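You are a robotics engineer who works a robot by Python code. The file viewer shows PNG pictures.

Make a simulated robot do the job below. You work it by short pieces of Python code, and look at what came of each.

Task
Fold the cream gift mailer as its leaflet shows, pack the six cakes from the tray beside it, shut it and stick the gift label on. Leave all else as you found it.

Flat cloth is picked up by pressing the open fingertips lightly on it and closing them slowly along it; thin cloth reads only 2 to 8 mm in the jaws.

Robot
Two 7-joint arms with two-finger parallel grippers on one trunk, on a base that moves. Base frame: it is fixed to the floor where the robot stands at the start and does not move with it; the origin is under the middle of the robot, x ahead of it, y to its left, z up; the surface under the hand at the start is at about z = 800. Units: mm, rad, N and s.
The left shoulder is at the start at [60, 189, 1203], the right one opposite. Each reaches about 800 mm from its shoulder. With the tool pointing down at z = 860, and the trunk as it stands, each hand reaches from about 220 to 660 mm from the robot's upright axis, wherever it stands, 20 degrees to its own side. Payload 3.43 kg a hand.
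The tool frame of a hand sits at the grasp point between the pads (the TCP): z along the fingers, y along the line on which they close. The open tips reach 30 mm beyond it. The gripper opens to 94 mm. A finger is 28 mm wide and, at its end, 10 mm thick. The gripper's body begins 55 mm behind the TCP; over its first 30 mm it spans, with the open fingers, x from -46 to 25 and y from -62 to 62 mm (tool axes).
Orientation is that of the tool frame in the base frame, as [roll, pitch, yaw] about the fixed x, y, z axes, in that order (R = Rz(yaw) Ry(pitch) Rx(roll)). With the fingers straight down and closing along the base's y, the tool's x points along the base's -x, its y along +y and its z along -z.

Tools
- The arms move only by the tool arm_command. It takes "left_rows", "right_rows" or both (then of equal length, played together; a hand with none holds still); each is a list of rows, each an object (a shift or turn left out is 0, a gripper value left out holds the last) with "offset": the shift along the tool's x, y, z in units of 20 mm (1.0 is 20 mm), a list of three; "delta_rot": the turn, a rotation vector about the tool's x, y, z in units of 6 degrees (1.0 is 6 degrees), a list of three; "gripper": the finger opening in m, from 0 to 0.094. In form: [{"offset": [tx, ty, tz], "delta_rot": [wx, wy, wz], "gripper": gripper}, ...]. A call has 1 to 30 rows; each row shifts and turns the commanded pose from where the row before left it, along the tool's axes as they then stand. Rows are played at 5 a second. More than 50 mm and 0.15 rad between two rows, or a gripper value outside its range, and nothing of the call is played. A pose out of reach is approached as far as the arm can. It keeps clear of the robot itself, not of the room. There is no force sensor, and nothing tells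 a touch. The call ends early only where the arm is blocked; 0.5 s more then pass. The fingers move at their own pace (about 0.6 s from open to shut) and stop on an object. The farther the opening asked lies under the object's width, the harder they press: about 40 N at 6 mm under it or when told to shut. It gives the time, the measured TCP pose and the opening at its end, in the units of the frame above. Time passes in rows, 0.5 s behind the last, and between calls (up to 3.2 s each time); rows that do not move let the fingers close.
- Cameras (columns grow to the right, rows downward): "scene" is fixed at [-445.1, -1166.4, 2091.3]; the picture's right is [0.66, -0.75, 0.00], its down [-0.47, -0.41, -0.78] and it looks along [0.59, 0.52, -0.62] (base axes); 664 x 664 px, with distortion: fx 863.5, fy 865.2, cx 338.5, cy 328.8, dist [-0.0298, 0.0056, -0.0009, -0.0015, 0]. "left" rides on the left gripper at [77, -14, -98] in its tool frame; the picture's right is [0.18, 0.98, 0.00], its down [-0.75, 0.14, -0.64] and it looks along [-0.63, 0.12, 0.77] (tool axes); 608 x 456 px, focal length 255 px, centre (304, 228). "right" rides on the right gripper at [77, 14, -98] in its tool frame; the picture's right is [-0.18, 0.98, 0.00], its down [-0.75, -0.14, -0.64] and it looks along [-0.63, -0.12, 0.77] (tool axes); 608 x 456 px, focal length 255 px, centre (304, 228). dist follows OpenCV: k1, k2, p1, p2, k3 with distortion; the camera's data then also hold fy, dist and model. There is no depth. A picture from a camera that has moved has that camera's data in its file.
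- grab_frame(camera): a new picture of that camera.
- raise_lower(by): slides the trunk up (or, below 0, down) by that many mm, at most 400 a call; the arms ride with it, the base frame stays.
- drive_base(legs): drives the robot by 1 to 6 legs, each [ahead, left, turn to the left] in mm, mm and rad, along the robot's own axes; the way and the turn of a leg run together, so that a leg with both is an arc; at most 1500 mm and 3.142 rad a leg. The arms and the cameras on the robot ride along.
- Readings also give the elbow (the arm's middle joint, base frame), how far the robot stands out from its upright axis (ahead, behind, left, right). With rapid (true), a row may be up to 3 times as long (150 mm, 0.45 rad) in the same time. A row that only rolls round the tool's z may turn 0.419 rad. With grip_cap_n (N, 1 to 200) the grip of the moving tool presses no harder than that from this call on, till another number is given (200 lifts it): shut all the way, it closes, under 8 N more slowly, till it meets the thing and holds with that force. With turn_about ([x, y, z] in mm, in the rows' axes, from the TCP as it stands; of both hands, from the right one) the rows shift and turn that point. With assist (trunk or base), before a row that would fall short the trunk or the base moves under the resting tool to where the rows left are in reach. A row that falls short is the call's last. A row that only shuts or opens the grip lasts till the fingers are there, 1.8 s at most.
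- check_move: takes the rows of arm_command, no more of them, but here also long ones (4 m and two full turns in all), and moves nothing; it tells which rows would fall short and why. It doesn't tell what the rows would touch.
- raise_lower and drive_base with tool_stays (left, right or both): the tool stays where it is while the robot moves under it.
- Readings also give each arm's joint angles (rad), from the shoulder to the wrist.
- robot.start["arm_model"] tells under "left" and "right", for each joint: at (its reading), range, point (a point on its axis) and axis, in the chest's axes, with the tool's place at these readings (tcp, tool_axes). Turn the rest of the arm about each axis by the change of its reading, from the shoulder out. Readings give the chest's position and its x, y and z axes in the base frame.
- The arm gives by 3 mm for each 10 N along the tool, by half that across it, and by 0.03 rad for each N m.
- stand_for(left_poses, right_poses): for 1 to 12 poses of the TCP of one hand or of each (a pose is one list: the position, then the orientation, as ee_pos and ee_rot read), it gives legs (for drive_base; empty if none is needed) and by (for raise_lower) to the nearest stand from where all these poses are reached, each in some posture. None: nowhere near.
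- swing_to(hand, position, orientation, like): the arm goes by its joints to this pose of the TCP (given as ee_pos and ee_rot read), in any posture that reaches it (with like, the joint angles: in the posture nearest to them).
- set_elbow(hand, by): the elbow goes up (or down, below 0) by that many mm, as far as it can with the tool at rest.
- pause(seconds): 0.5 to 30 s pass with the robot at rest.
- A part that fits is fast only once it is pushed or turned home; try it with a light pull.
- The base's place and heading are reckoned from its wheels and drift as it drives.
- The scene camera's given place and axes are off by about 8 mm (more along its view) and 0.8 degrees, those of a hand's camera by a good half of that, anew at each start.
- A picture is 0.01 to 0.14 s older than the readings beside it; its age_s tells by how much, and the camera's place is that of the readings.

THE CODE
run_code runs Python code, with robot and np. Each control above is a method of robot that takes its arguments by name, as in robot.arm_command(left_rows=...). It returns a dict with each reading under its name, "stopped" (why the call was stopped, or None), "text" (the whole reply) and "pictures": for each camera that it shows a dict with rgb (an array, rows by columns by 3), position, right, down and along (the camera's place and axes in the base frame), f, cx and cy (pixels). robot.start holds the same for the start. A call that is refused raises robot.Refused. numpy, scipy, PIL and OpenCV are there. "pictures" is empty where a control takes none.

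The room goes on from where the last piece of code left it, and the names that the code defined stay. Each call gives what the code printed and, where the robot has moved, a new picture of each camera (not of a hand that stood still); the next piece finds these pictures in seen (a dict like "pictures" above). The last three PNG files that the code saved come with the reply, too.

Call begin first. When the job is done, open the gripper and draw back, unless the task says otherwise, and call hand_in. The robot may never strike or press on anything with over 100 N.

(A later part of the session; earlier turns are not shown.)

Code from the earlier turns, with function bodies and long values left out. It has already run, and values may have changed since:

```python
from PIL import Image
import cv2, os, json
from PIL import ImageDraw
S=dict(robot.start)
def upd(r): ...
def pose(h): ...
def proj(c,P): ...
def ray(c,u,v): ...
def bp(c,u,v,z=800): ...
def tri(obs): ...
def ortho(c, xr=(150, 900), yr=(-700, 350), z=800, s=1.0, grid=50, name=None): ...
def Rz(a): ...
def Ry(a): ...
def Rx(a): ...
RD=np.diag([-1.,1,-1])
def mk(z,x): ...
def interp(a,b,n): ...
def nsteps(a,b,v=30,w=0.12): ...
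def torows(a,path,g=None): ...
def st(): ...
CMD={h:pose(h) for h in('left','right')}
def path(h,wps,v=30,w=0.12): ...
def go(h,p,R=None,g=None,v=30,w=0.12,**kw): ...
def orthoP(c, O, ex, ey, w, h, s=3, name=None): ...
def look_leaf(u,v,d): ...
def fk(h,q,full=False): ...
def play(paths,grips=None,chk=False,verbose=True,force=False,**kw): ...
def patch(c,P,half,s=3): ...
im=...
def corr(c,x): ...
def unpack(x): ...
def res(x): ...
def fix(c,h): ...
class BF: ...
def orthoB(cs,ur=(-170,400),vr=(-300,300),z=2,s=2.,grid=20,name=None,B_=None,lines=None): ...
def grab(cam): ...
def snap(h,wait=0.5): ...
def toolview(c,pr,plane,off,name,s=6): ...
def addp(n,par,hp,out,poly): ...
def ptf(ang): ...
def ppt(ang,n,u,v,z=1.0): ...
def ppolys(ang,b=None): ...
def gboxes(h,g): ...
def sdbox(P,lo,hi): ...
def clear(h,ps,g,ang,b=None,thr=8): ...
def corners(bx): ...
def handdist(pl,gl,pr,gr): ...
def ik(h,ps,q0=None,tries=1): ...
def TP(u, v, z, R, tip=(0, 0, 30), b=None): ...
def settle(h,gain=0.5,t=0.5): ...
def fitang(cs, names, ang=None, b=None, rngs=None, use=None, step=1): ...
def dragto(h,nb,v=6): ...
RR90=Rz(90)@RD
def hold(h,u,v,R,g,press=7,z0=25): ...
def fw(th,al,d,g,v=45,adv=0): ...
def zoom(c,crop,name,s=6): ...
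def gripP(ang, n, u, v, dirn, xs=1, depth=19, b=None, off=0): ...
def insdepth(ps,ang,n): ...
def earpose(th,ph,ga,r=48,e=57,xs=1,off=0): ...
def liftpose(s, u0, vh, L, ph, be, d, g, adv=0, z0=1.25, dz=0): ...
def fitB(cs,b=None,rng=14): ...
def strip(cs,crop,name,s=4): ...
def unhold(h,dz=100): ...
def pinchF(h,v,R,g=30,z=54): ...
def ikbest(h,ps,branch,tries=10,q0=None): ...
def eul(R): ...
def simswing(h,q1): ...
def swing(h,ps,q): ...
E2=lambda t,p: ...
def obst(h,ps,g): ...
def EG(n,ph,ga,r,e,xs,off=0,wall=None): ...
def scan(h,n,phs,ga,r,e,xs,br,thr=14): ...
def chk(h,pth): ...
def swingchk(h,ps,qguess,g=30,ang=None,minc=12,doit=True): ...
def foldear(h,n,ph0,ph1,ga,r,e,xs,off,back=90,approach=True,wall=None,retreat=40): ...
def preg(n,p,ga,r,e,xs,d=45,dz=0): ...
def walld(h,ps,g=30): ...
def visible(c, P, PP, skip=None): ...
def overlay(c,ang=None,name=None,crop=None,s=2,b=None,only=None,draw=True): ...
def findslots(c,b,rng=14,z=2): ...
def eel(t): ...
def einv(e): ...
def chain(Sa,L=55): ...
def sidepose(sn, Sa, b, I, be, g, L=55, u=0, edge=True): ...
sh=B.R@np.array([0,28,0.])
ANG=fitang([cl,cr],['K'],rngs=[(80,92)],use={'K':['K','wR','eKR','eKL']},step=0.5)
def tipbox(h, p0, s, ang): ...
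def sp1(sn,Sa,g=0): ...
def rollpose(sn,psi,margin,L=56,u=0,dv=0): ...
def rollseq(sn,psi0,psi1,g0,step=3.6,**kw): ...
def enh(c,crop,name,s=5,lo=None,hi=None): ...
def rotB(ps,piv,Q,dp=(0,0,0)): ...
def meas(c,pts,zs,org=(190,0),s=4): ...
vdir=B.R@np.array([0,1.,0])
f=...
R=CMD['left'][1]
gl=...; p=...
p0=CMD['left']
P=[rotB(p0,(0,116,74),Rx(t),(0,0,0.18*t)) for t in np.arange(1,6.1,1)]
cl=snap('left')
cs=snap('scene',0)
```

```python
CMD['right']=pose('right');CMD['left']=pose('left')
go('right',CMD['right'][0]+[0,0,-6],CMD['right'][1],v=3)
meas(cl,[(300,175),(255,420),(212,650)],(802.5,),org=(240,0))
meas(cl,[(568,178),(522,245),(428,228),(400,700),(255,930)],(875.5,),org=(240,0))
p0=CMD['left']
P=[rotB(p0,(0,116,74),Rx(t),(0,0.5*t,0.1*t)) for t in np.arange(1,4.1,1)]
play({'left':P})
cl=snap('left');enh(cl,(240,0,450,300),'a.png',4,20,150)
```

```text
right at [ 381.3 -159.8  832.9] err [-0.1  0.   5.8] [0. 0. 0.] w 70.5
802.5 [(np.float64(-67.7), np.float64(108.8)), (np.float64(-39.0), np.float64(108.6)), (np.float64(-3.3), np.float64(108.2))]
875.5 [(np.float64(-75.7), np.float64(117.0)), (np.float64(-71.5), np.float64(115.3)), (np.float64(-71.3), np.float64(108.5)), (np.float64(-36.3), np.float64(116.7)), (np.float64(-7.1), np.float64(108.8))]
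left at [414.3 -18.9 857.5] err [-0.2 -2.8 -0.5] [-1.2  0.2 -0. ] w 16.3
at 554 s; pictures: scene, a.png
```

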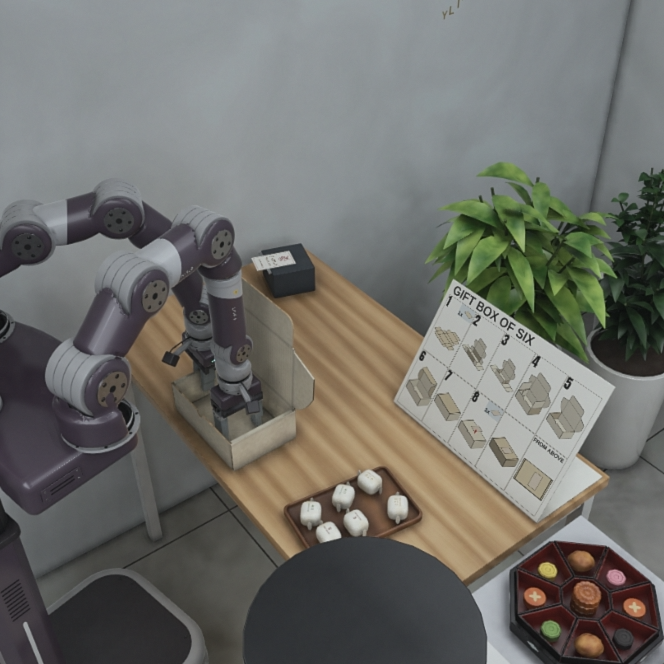

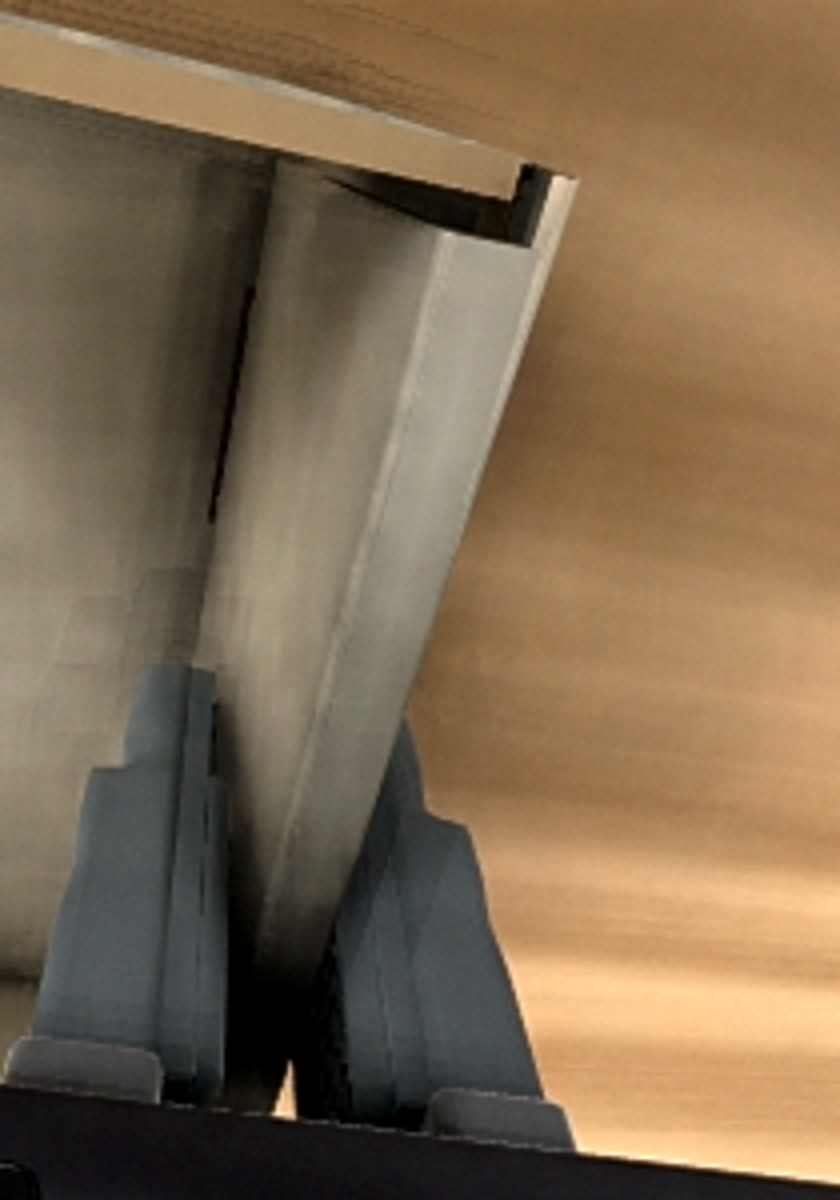

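```python
p,R=CMD['left']
go('left',p+[0,0,-5.5]-vdir*1.5,R,v=2)
go('left',p+[0,0,-2]-vdir*1.5,R,v=2)
go('left',*CMD['left'],g=24)
go('left',*CMD['left'],g=32)
go('left',*TP(0,112,34,RD),g=44,v=6,w=0.04)
ANG.update(SL=90,bL=90,IL=90)
cl=snap('left');enh(cl,(240,0,450,300),'a.png',4,20,150);overlay(cl,name='b.png',s=2)
```

```text
left at [414.4 -18.9 857.5] err [ 0.2 -1.3  5. ] [-1.1  0.2 -0. ] w 16.3
left at [414.4 -18.9 857.5] err [ 0.2 -1.3  1.5] [-1.1  0.2 -0. ] w 16.3
left at [414.  -15.4 856.9] err [-0.2  2.2  0.9] [ 0.4  0.1 -0. ] w 24.4
left at [414.8 -16.4 856.1] err [0.6 1.2 0.1] [ 0.5  0.3 -0. ] w 32.4
left at [412.8 -16.2 866. ] err [-0.1  1.6  2. ] [ 0.3 -0.  -0. ] w 44.3
at 559 s; pictures: scene, left, a.png, b.png
```

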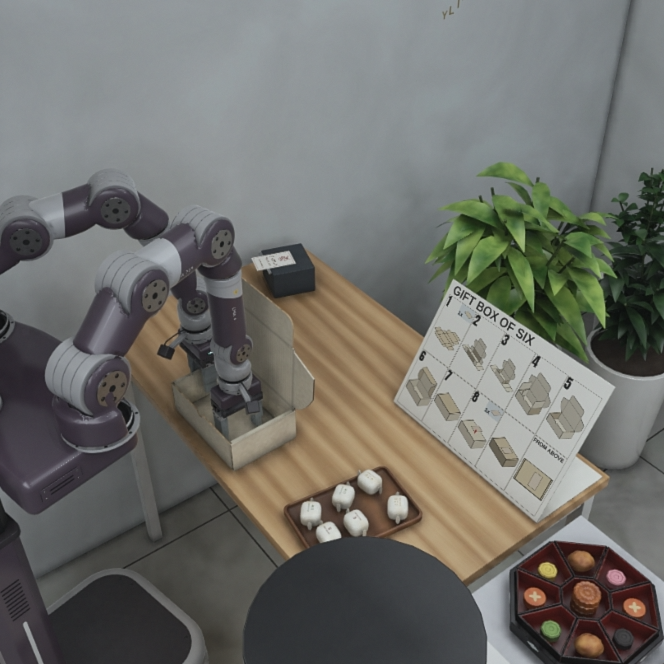

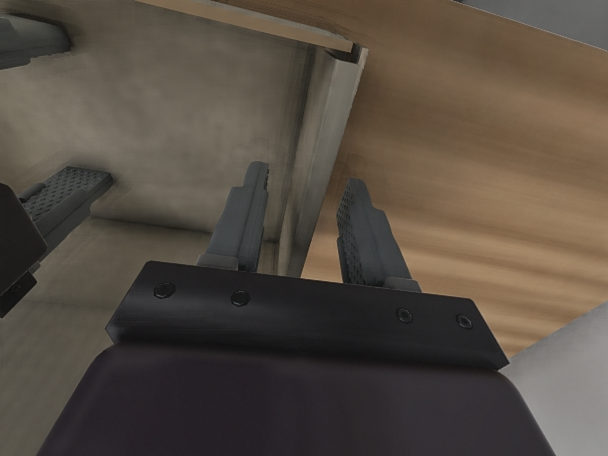

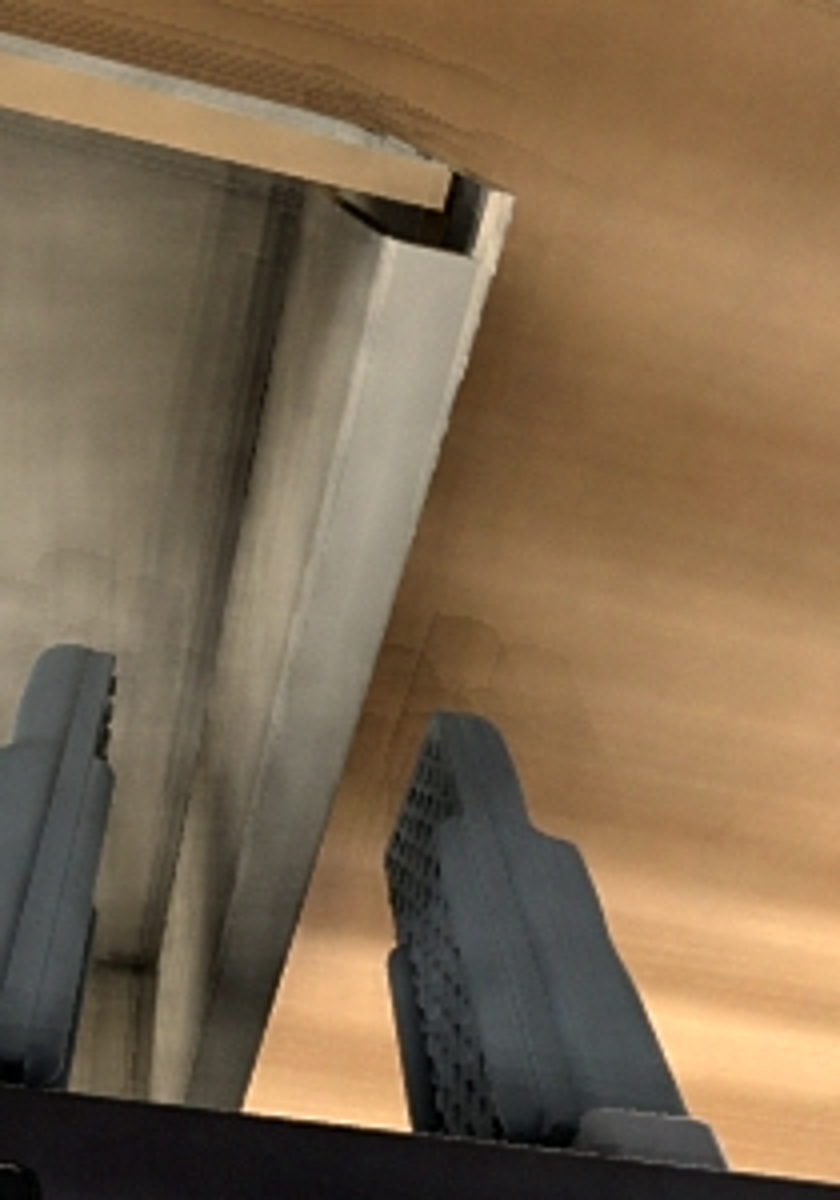

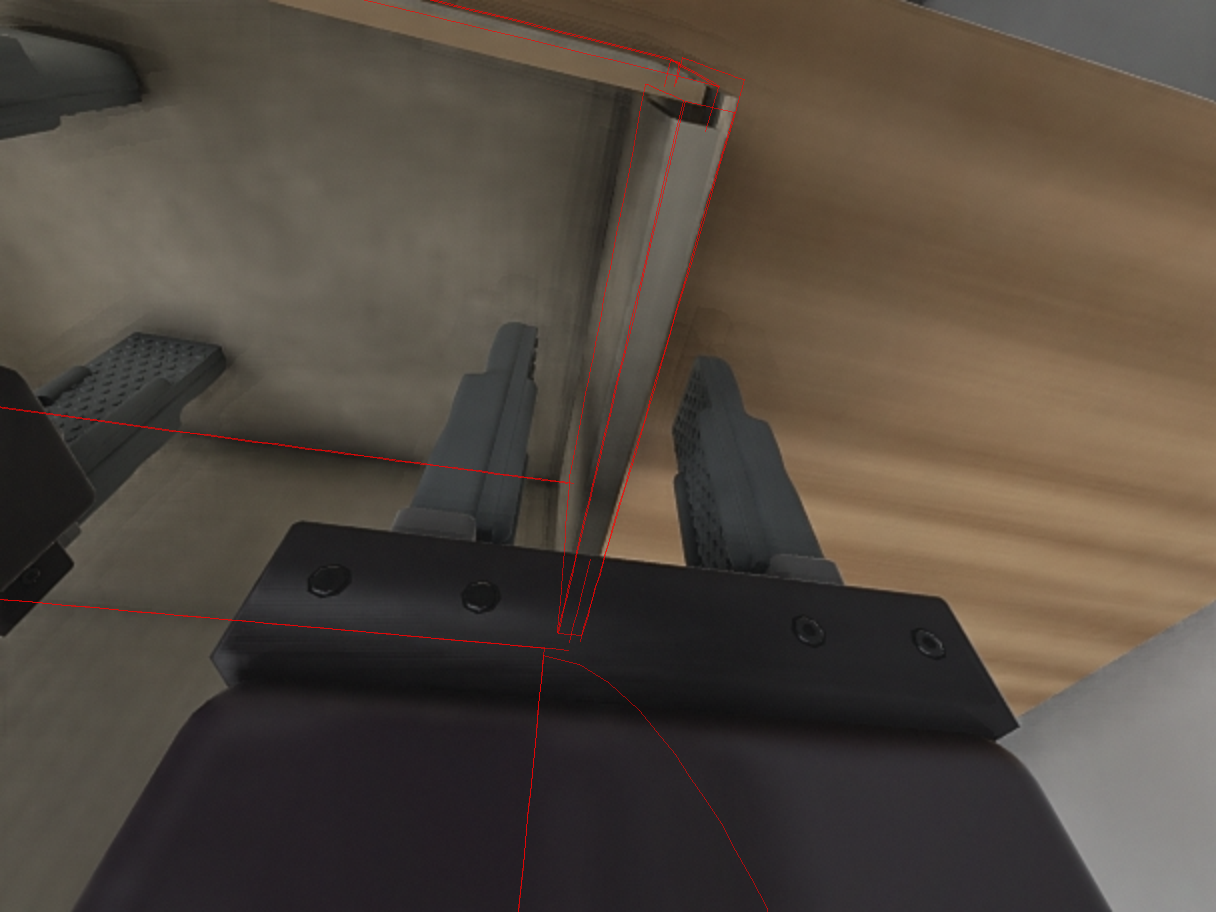

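```python
settle('left',1.0)
go('left',*TP(0,112,110,RD),v=15,verbose=False)
go('left',*TP(-10,190,150,RD),v=25,verbose=False)
unhold('right',120)
go('right',*TP(-10,-90,150,RR90),v=20)
cl=snap('left');overlay(cl,name='b.png',s=2)
cr=snap('right',0);overlay(cr,name='a.png',s=2)
```

```text
settle left [-0.2  1.5  1.8] [ 0.26 -0.05 -0.01]
right at [ 367.  -214.3  980.3] err [-0.2  0.5  0.3] [ 0.3 -0.2 -0.2] w 70.4
at 567 s; pictures: scene, right, left, b.png, a.png
```

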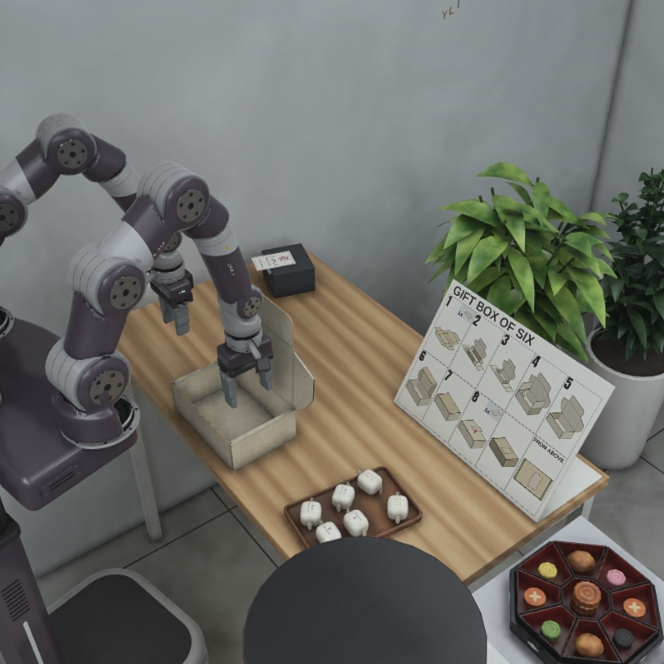

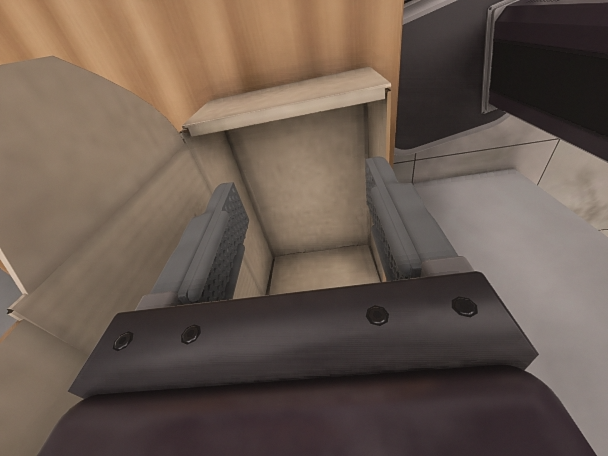

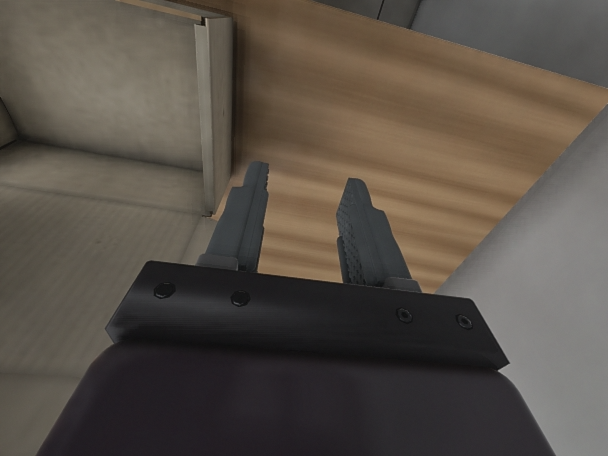

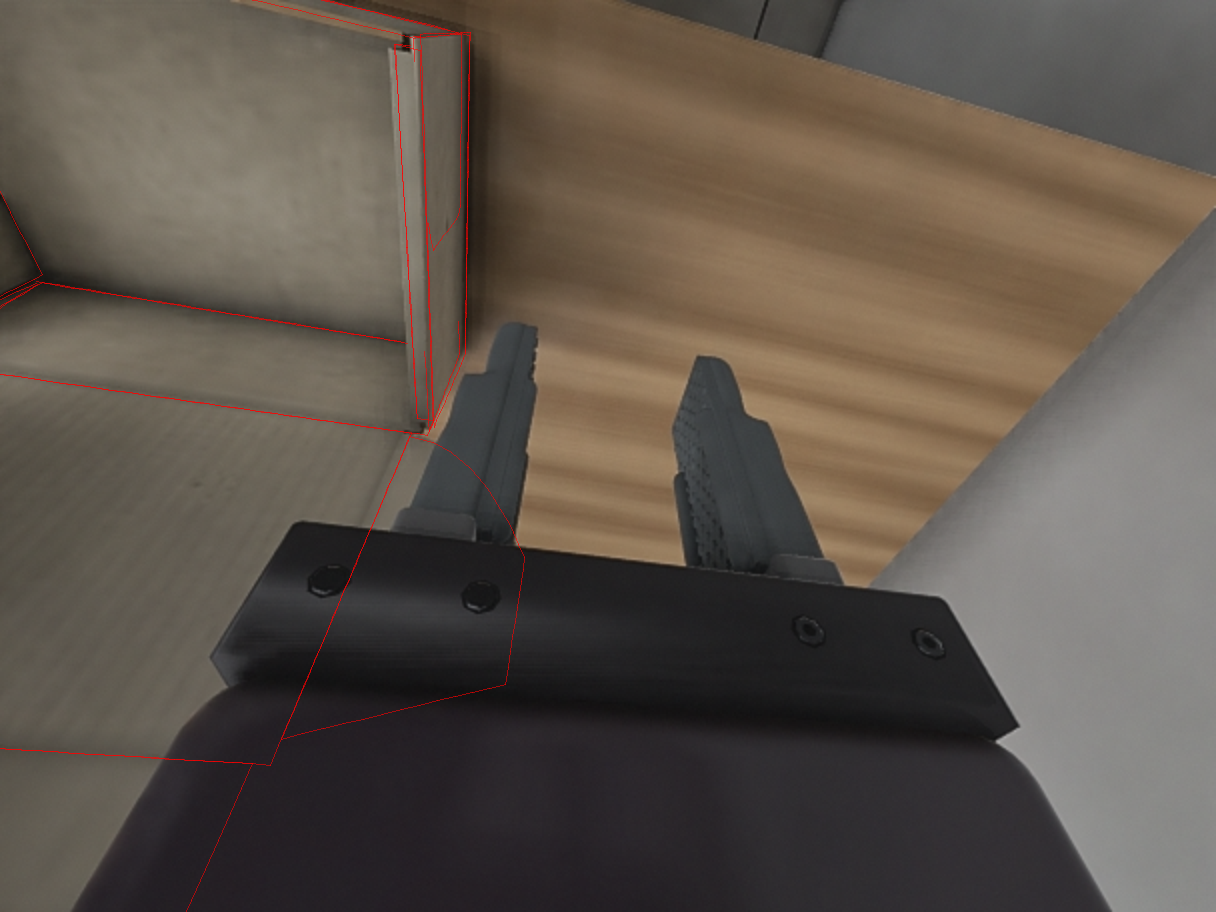

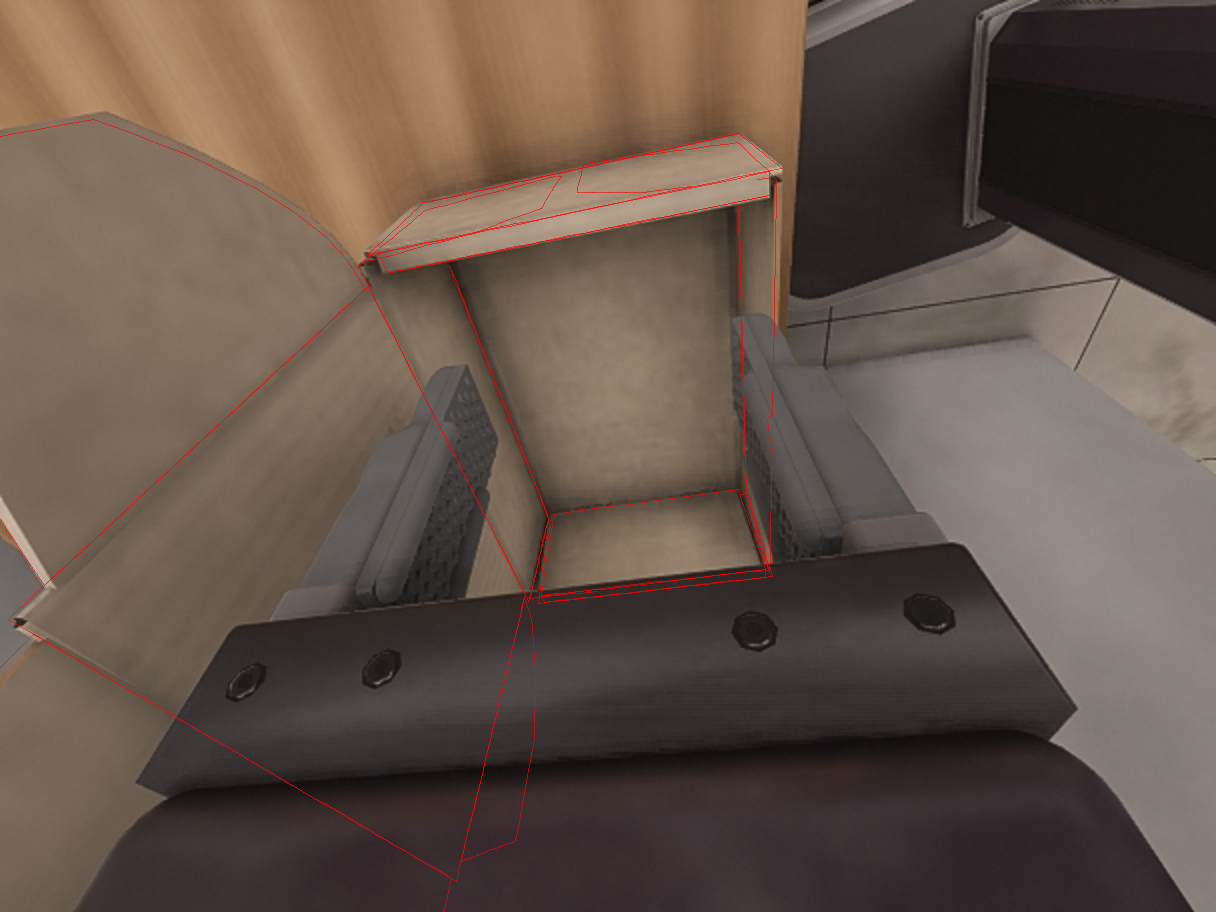

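```python
Image.fromarray(robot.start['pictures']['right']['rgb']).resize((1216,912),Image.BICUBIC).save('c.png')
go('right',np.array([380,-330,1010.]),RD,v=25,w=0.14)
v1=snap('right');Image.fromarray(v1['rgb']).resize((1216,912),Image.BICUBIC).save('a.png');st();print(S['right_elbow'])
```

```text
right at [ 380.  -329.4 1011. ] err [0.  0.6 1. ] [0.1 0.1 0.2] w 70.4
left [418.7, 59.0, 979.8] [3.139, 0.001, 2.964] 44.3 [-0.347, 0.593, 0.227, 1.869, -0.005, 0.449, 0.175]
right [380.0, -329.3, 1010.9] [3.139, -0.001, -3.138] 70.4 [0.412, 0.426, 0.281, 1.967, 0.003, 0.466, -0.417]
t 570.0 base [1.5, -1.6, -0.006] chest [2.2, 0.1, 1198.1]
[240.4, -266.2, 1441.5]
at 570 s; pictures: scene, right, c.png, a.png
```

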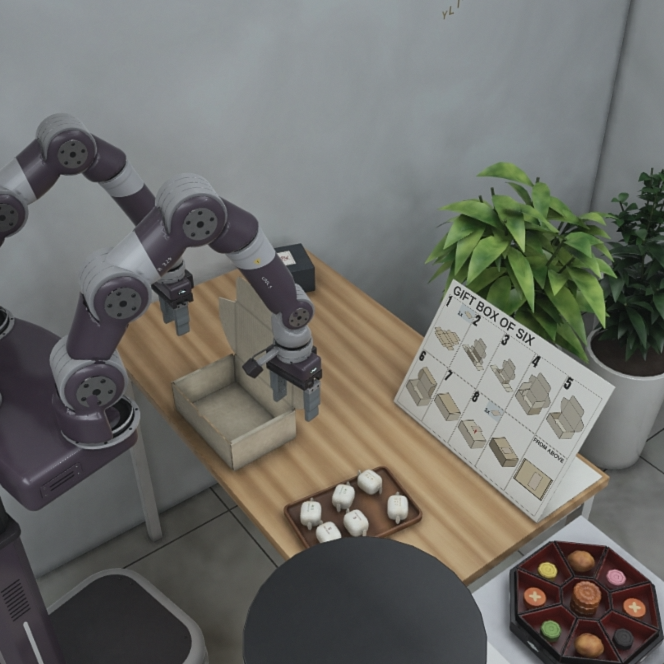

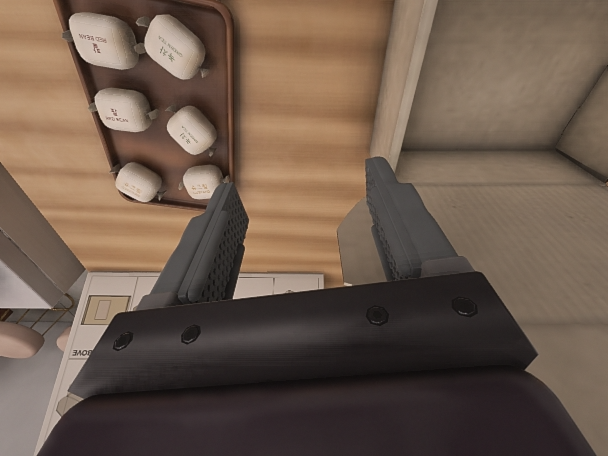

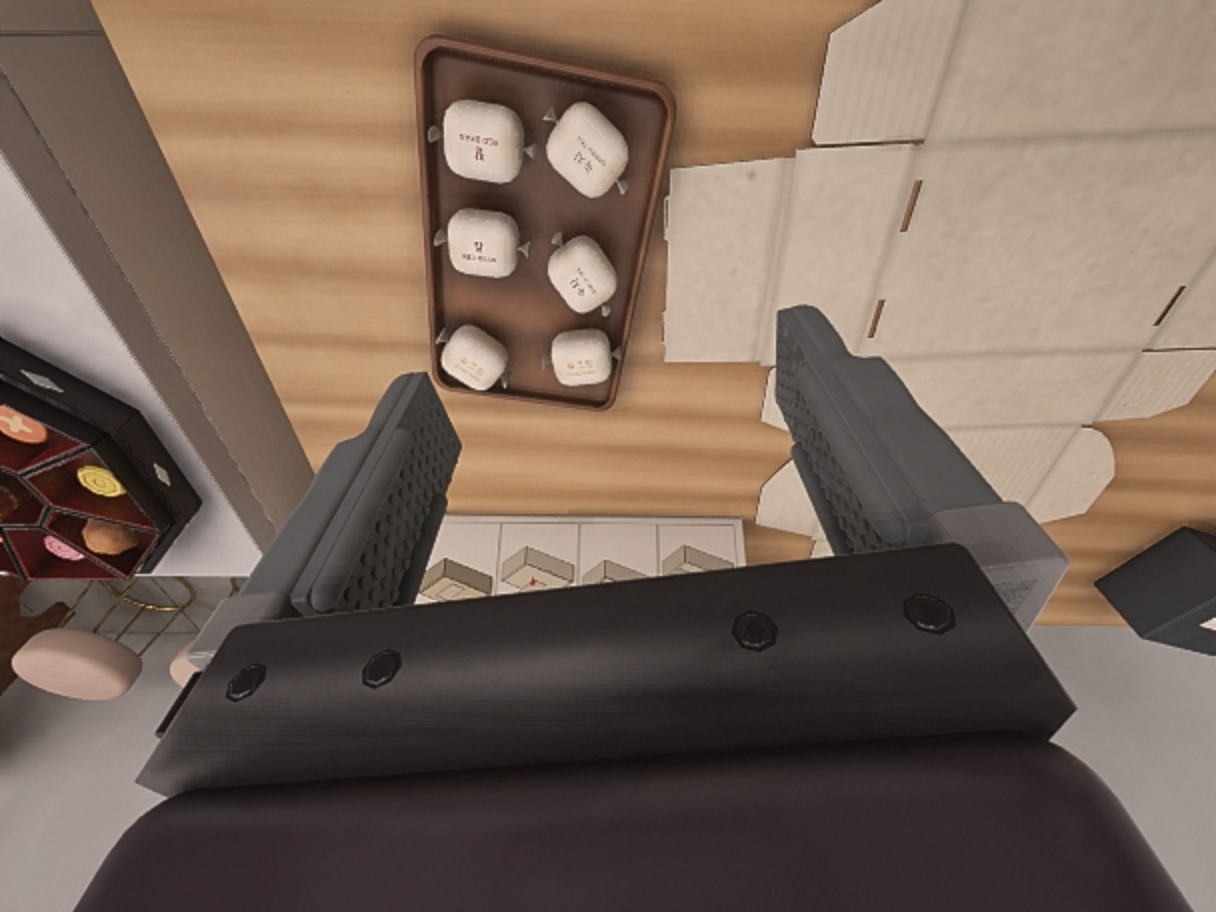

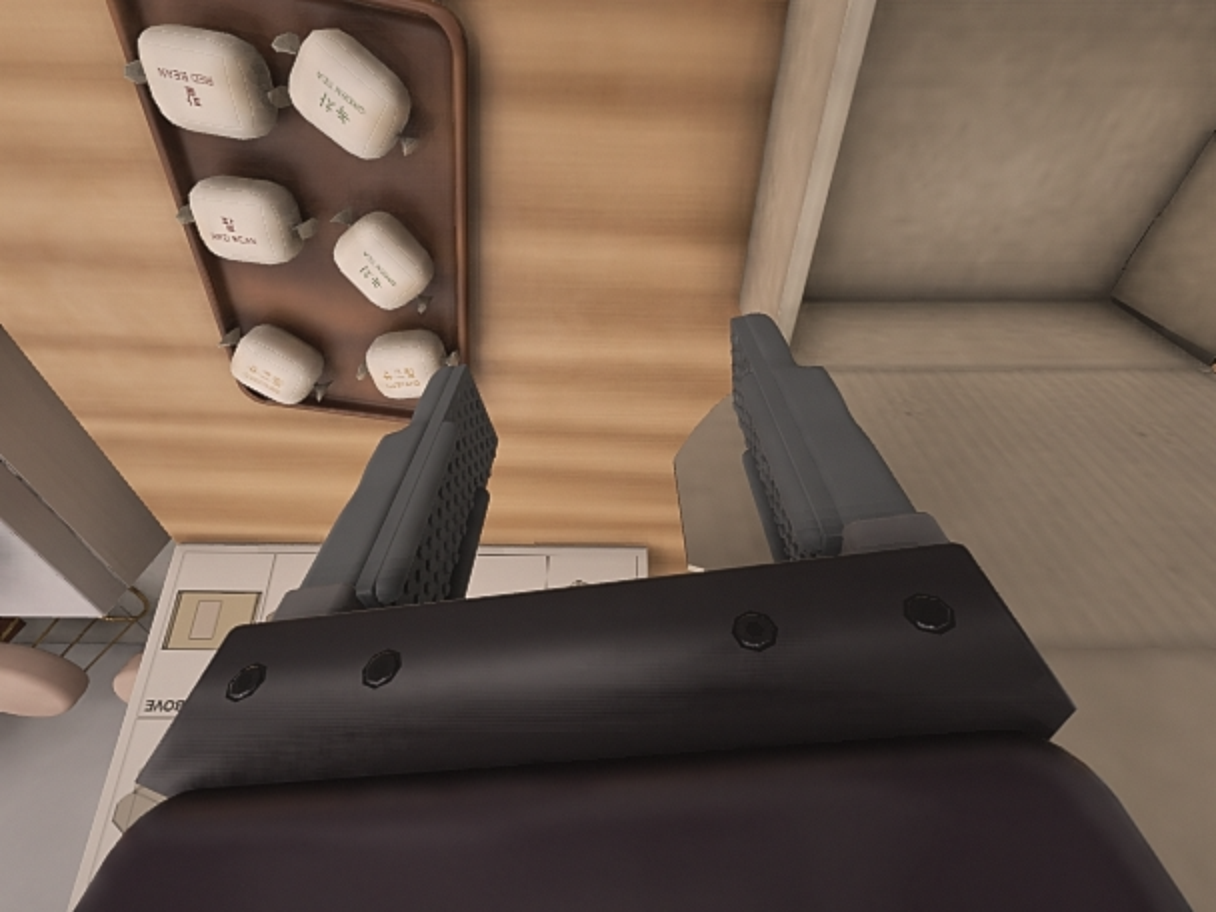

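```python
go('right',np.array([345,-440,990.]),Rz(-80)@RD,v=25,w=0.14) if np.allclose((Rz(-80)@RD)[1,0]>0,True) else go('right',np.array([345,-440,990.]),Rz(80)@RD,v=25,w=0.14)
v2=snap('right');Image.fromarray(v2['rgb']).resize((1216,912),Image.BICUBIC).save('a.png');st();print(S['right_elbow'],v2['position'])
go('right',np.array([345,-480,950.]),Rz(-15)@RD,v=25,w=0.14)
v3=snap('right');Image.fromarray(v3['rgb']).resize((1216,912),Image.BICUBIC).save('b.png')
go('right',np.array([450,-510,950.]),Rz(-15)@RD,v=25,w=0.14)
v4=snap('right');Image.fromarray(v4['rgb']).resize((1216,912),Image.BICUBIC).save('c.png');print(S['right_elbow'])
```

```text
right at [ 344.8 -438.4  991.3] err [-0.2  1.6  1.3] [-0.2 -0.1  0. ] w 70.4
left [418.7, 58.8, 979.9] [3.139, 0.001, 2.964] 44.3 [-0.347, 0.593, 0.227, 1.869, -0.005, 0.449, 0.173]
right [344.7, -438.7, 990.8] [3.14, 0.005, 1.746] 70.4 [0.719, 0.529, 0.288, 1.841, 0.0, 0.48, 0.677]
t 573.2 base [1.5, -1.6, -0.006] chest [2.1, -0.3, 1198.1]
[226.3, -331.2, 1420.2] [ 345.77 -360.29 1082.59]
right at [ 344.8 -478.2  949.8] err [-0.2  1.8 -0.2] [-0.2  0.1 -0.1] w 70.4
right at [ 451.4 -508.1  951.4] err [1.4 1.9 1.4] [-0.1  0.1 -0.2] w 70.4
[284.2, -370.0, 1329.0]
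at 578 s; pictures: scene, right, a.png, b.png, c.png
```

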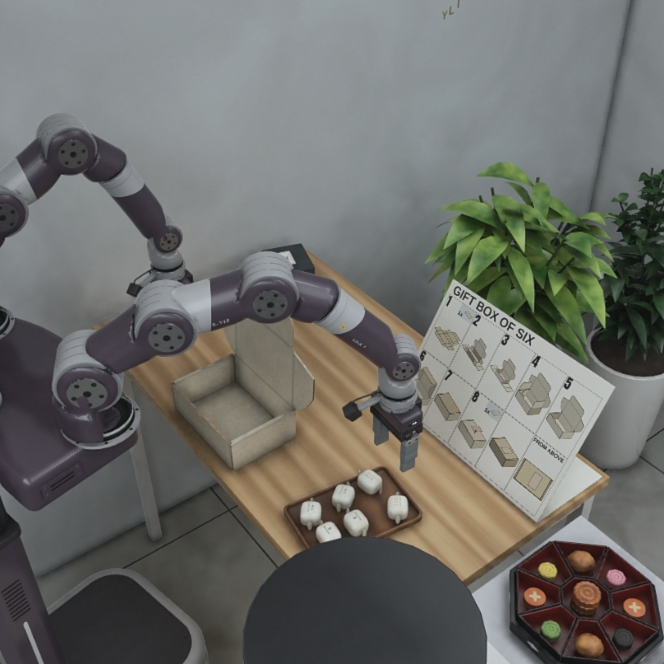

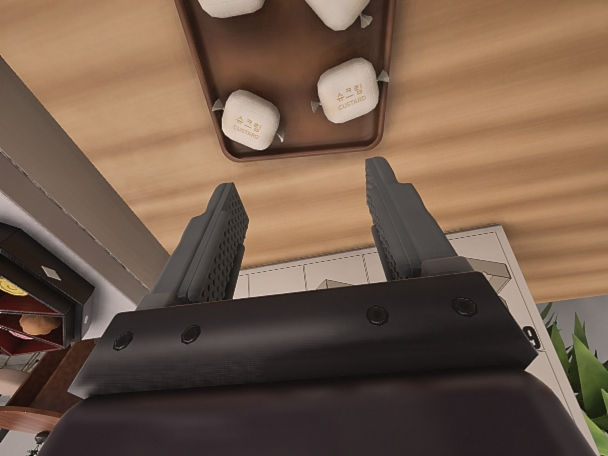

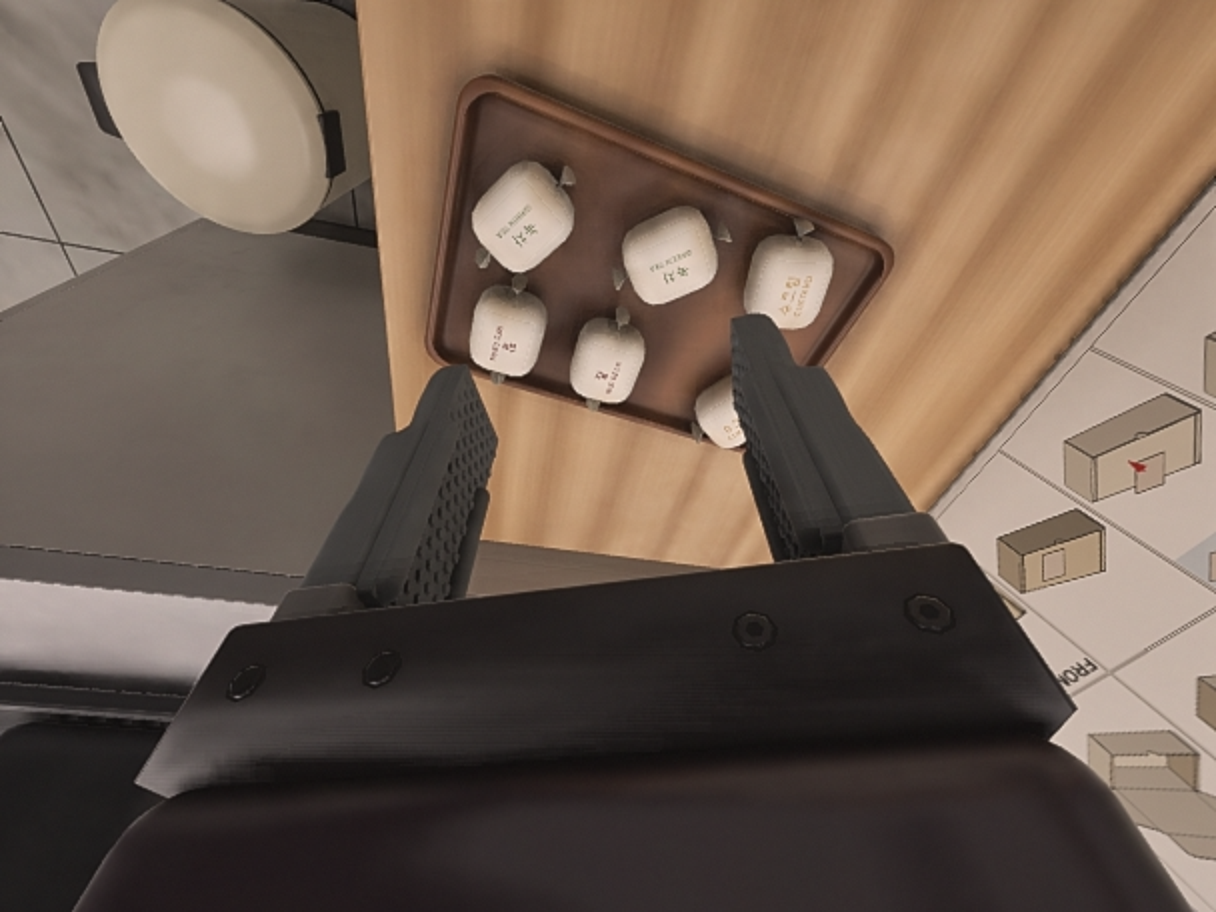

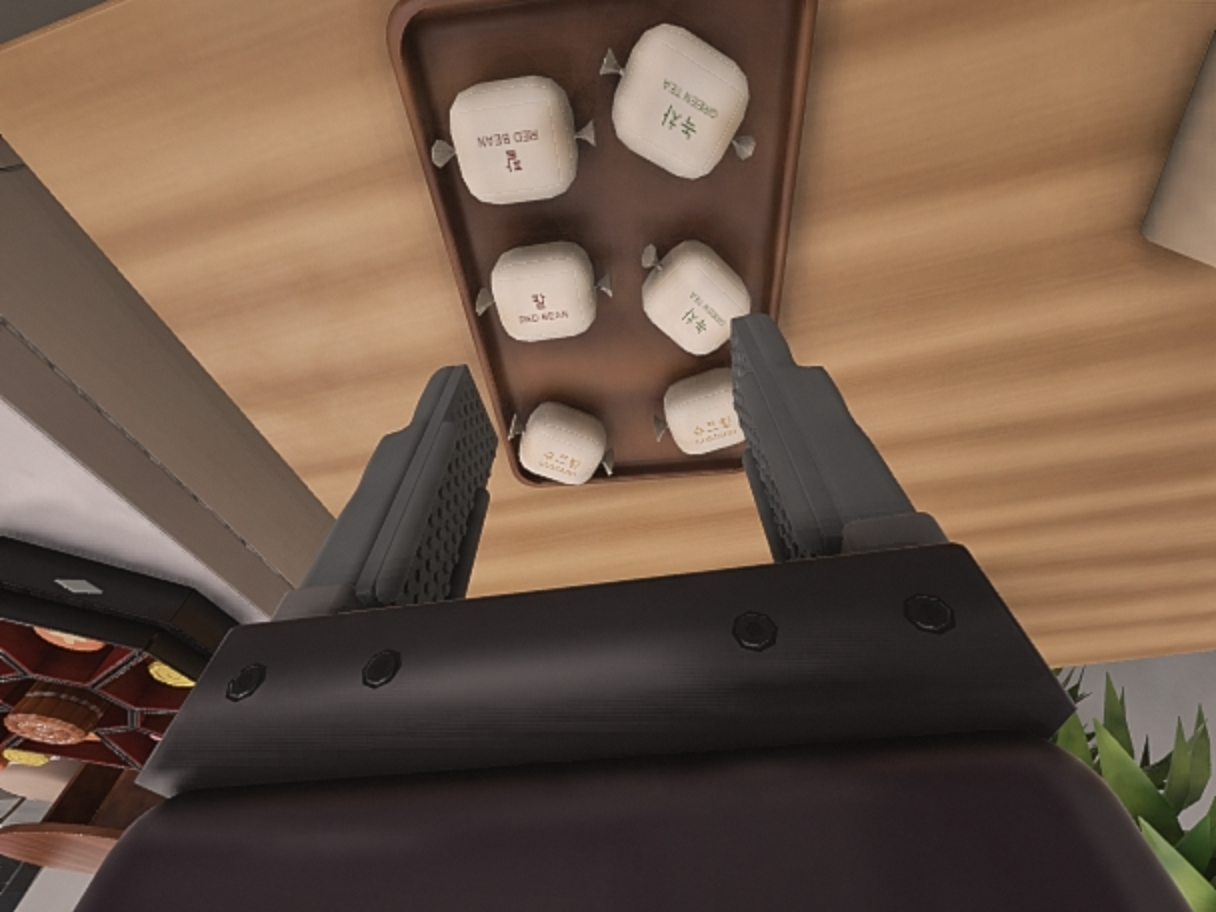

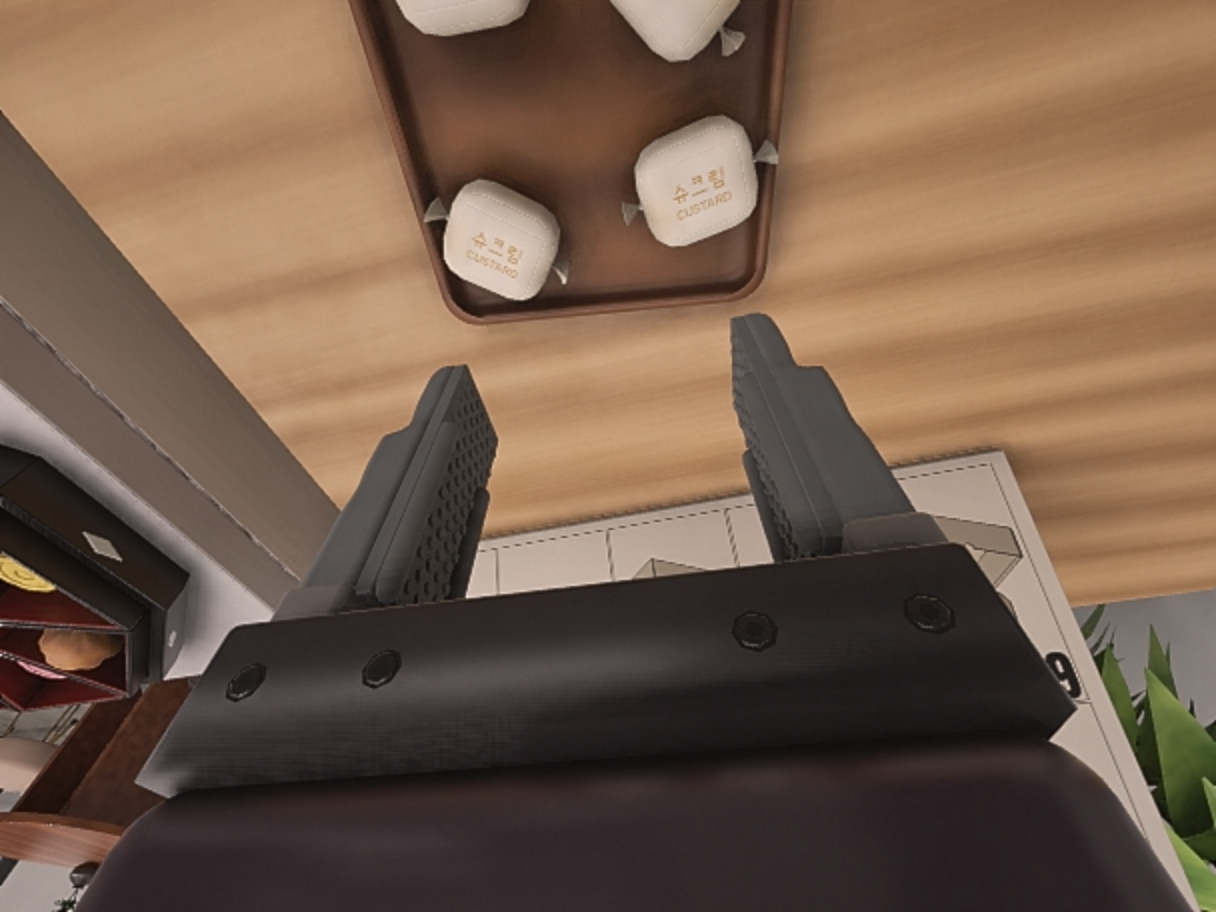

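```python
from scipy.optimize import least_squares
from scipy.spatial import ConvexHull
def cakemask(c):
    a=cv2.GaussianBlur(c['rgb'],(0,0),0.6).astype(float)
    m=((a[...,2]>95)&(a[...,2]/a[...,0]>0.74)&(a[...,0]-a[...,2]>6)).astype(np.uint8)
    return cv2.morphologyEx(m,cv2.MORPH_OPEN,cv2.getStructuringElement(cv2.MORPH_ELLIPSE,(13,13)))
def sup(a,b,h,e1=0.4,e2=0.4,n=24):
    th=np.linspace(-np.pi/2,np.pi/2,n//2+1);ph=np.linspace(0,2*np.pi,n,endpoint=False)
    T,P=np.meshgrid(th,ph);f=lambda x,e:np.sign(x)*np.abs(x)**e
    return np.stack([a*f(np.cos(T),e1)*f(np.cos(P),e2),b*f(np.cos(T),e1)*f(np.sin(P),e2),h*f(np.sin(T),e1)],-1).reshape(-1,3)
pix={'G1':{'v1':(350,95),'v2':(523,215),'v3':(680,100)},'R1':{'v1':(205,80),'v2':(508,332),'v3':(513,140)},
 'G2':{'v1':(383,260),'v2':(670,255),'v3':(695,297)},'R2':{'v1':(245,220),'v2':(608,360),'v3':(543,290)},
 'C1':{'v1':(403,362),'v2':(790,280),'v4':(697,180)},'C2':{'v1':(277,365),'v3':(563,443),'v4':(502,240)}}
VV={'v1':v1,'v2':v2,'v3':v3,'v4':v4}
CON={}
for k,d in pix.items():
    for vn,(x,y) in d.items():
        m=cakemask(VV[vn]);n,lab=cv2.connectedComponents(m);l=lab[y//2,x//2]
        cs_=cv2.findContours((lab==l).astype(np.uint8),cv2.RETR_EXTERNAL,cv2.CHAIN_APPROX_NONE)[0][0][:,0].astype(float)
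        CON[k,vn]=cs_[::3]
init={k:tri([(VV[vn],x/2,y/2) for vn,(x,y) in d.items()]) for k,d in pix.items()}
print(init)
```

```text
{'G1': (array([ 304.727, -429.742,  822.359]), [array([ 1.1, -0.4]), array([-0.1,  1.4]), array([0.5, 0.3])]), 'R1': (array([ 288.625, -490.4  ,  821.687]), [array([1.6, 0.7]), array([-0.4,  1. ]), array([ 0.1, -0.4])]), 'G2': (array([ 376.155, -449.566,  821.633]), [array([1. , 0.1]), array([-0.4,  1.2]), array([ 0.2, -0.1])]), 'R2': (array([ 343.986, -509.982,  820.633]), [array([ 1.7, -0.1]), array([-0.5,  1.4]), array([0.3, 0.1])]), 'C1': (array([ 437.009, -463.38 ,  824.518]), [array([2.5, 1.1]), array([-2.1,  2.4]), array([ 0. , -0.6])]), 'C2': (array([ 423.211, -544.096,  822.858]), [array([0.2, 0. ]), array([-0.1,  0.1]), array([-0.2, -0.3])])}
at 578 s; pictures: none, as the robot has not moved
```

```python
names=list(pix)
yaw0={'G1':-50,'R1':-10,'G2':-60,'R2':-10,'C1':-5,'C2':-50}
def cakepts(q,sh): return sup(*sh[:3],sh[4],sh[5],32)@Rz(q[2]).T+[q[0],q[1],sh[3]]
def res(x):
    sh=x[:6];r=[]
    for i,k in enumerate(names):
        P=cakepts(x[6+3*i:9+3*i],sh)
        for vn in pix[k]:
            H=ConvexHull(proj(VV[vn],P)).equations
            r.append((CON[k,vn]@H[:,:2].T+H[:,2]).max(1))
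    return np.concatenate(r)
x0=np.r_[[22,24,17,822,.5,.5],np.concatenate([[init[k][0][0],init[k][0][1],yaw0[k]] for k in names])]
f=least_squares(res,x0,loss='soft_l1',f_scale=0.7,x_scale=np.r_[[1,1,1,1,.05,.05],[1,1,3]*6],max_nfev=40)
sh=f.x[:6];CK={k:f.x[6+3*i:9+3*i] for i,k in enumerate(names)}
print(np.round(sh,2),np.median(np.abs(f.fun)));print({k:np.round(v,1) for k,v in CK.items()})
im=ortho(v3,xr=(230,500),yr=(-610,-370),z=sh[3]+4,s=4,grid=20);d=ImageDraw.Draw(im)
for k,q in CK.items():
    P=cakepts(q,sh)[:,:2];P=P[ConvexHull(P).vertices];d.line([((-370-p[1])*4,(500-p[0])*4) for p in np.r_[P,P[:1]]],fill=(0,255,0))
    e=Rz(q[2])@np.array([0,35,0]);d.line([((-370-q[1]-s*e[1])*4,(500-q[0]-s*e[0])*4) for s in(-1,1)],fill=(255,0,0))
im.save('a.png')
```

```text
code112:9: RuntimeWarning: overflow encountered in power
  T,P=np.meshgrid(th,ph);f=lambda x,e:np.sign(x)*np.abs(x)**e
code112:9: RuntimeWarning: divide by zero encountered in power
  T,P=np.meshgrid(th,ph);f=lambda x,e:np.sign(x)*np.abs(x)**e
code112:9: RuntimeWarning: invalid value encountered in multiply
  T,P=np.meshgrid(th,ph);f=lambda x,e:np.sign(x)*np.abs(x)**e
code113:3: RuntimeWarning: invalid value encountered in matmul
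  def cakepts(q,sh): return sup(*sh[:3],sh[4],sh[5],32)@Rz(q[2]).T+[q[0],q[1],sh[3]]
code2:14: RuntimeWarning: invalid value encountered in matmul
  x=P@c['right'];y=P@c['down'];z=P@c['along']
Traceback (most recent call last):
  File "code113", line 13, in <module>
    f=least_squares(res,x0,loss='soft_l1',f_scale=0.7,x_scale=np.r_[[1,1,1,1,.05,.05],[1,1,3]*6],max_nfev=40)
  File "code113", line 9, in res
    H=ConvexHull(proj(VV[vn],P)).equations
      ~~~~~~~~~~^^^^^^^^^^^^^^^^
ValueError: Points cannot contain NaN
at 578 s; pictures: none, as the robot has not moved
```

```python
lb=np.r_[[15,15,10,810,.25,.25],x0[6:]-np.array([10,10,30]*6)];ub=np.r_[[30,30,28,835,.9,.9],x0[6:]+np.array([10,10,30]*6)]
f=least_squares(res,x0,loss='soft_l1',f_scale=0.7,x_scale=np.r_[[1,1,1,1,.05,.05],[1,1,3]*6],max_nfev=60,bounds=(lb,ub))
sh=f.x[:6];CK={k:f.x[6+3*i:9+3*i] for i,k in enumerate(names)}
print(np.round(sh,2),np.median(np.abs(f.fun)));print({k:np.round(v,1) for k,v in CK.items()})
def showcakes(c,name,ks=None,xr=(230,500),yr=(-610,-370)):
    im=ortho(c,xr=xr,yr=yr,z=sh[3]+4,s=4,grid=20);d=ImageDraw.Draw(im)
    for k,q in CK.items():
        P=cakepts(q,sh)[:,:2];P=P[ConvexHull(P).vertices];d.line([((yr[1]-p[1])*4,(xr[1]-p[0])*4) for p in np.r_[P,P[:1]]],fill=(0,255,0))
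        e=Rz(q[2])@np.array([0,35,0]);d.line([((yr[1]-q[1]-s*e[1])*4,(xr[1]-q[0]-s*e[0])*4) for s in(-1,1)],fill=(255,0,0))
    im.save(name)
showcakes(v3,'a.png');showcakes(v4,'b.png')
```

```text
[ 30.    29.99  10.72 834.96   0.36   0.25] 37.50230895005444
{'G1': array([ 314.7, -431.2,  -27.6]), 'R1': array([ 298.6, -500.4,   -9.7]), 'G2': array([ 384.6, -440. ,  -89.2]), 'R2': array([ 353.4, -518. ,   -1.4]), 'C1': array([ 446.9, -473.4,  -17.1]), 'C2': array([ 432.7, -535.9,  -21.5])}
at 578 s; pictures: a.png, b.png
```

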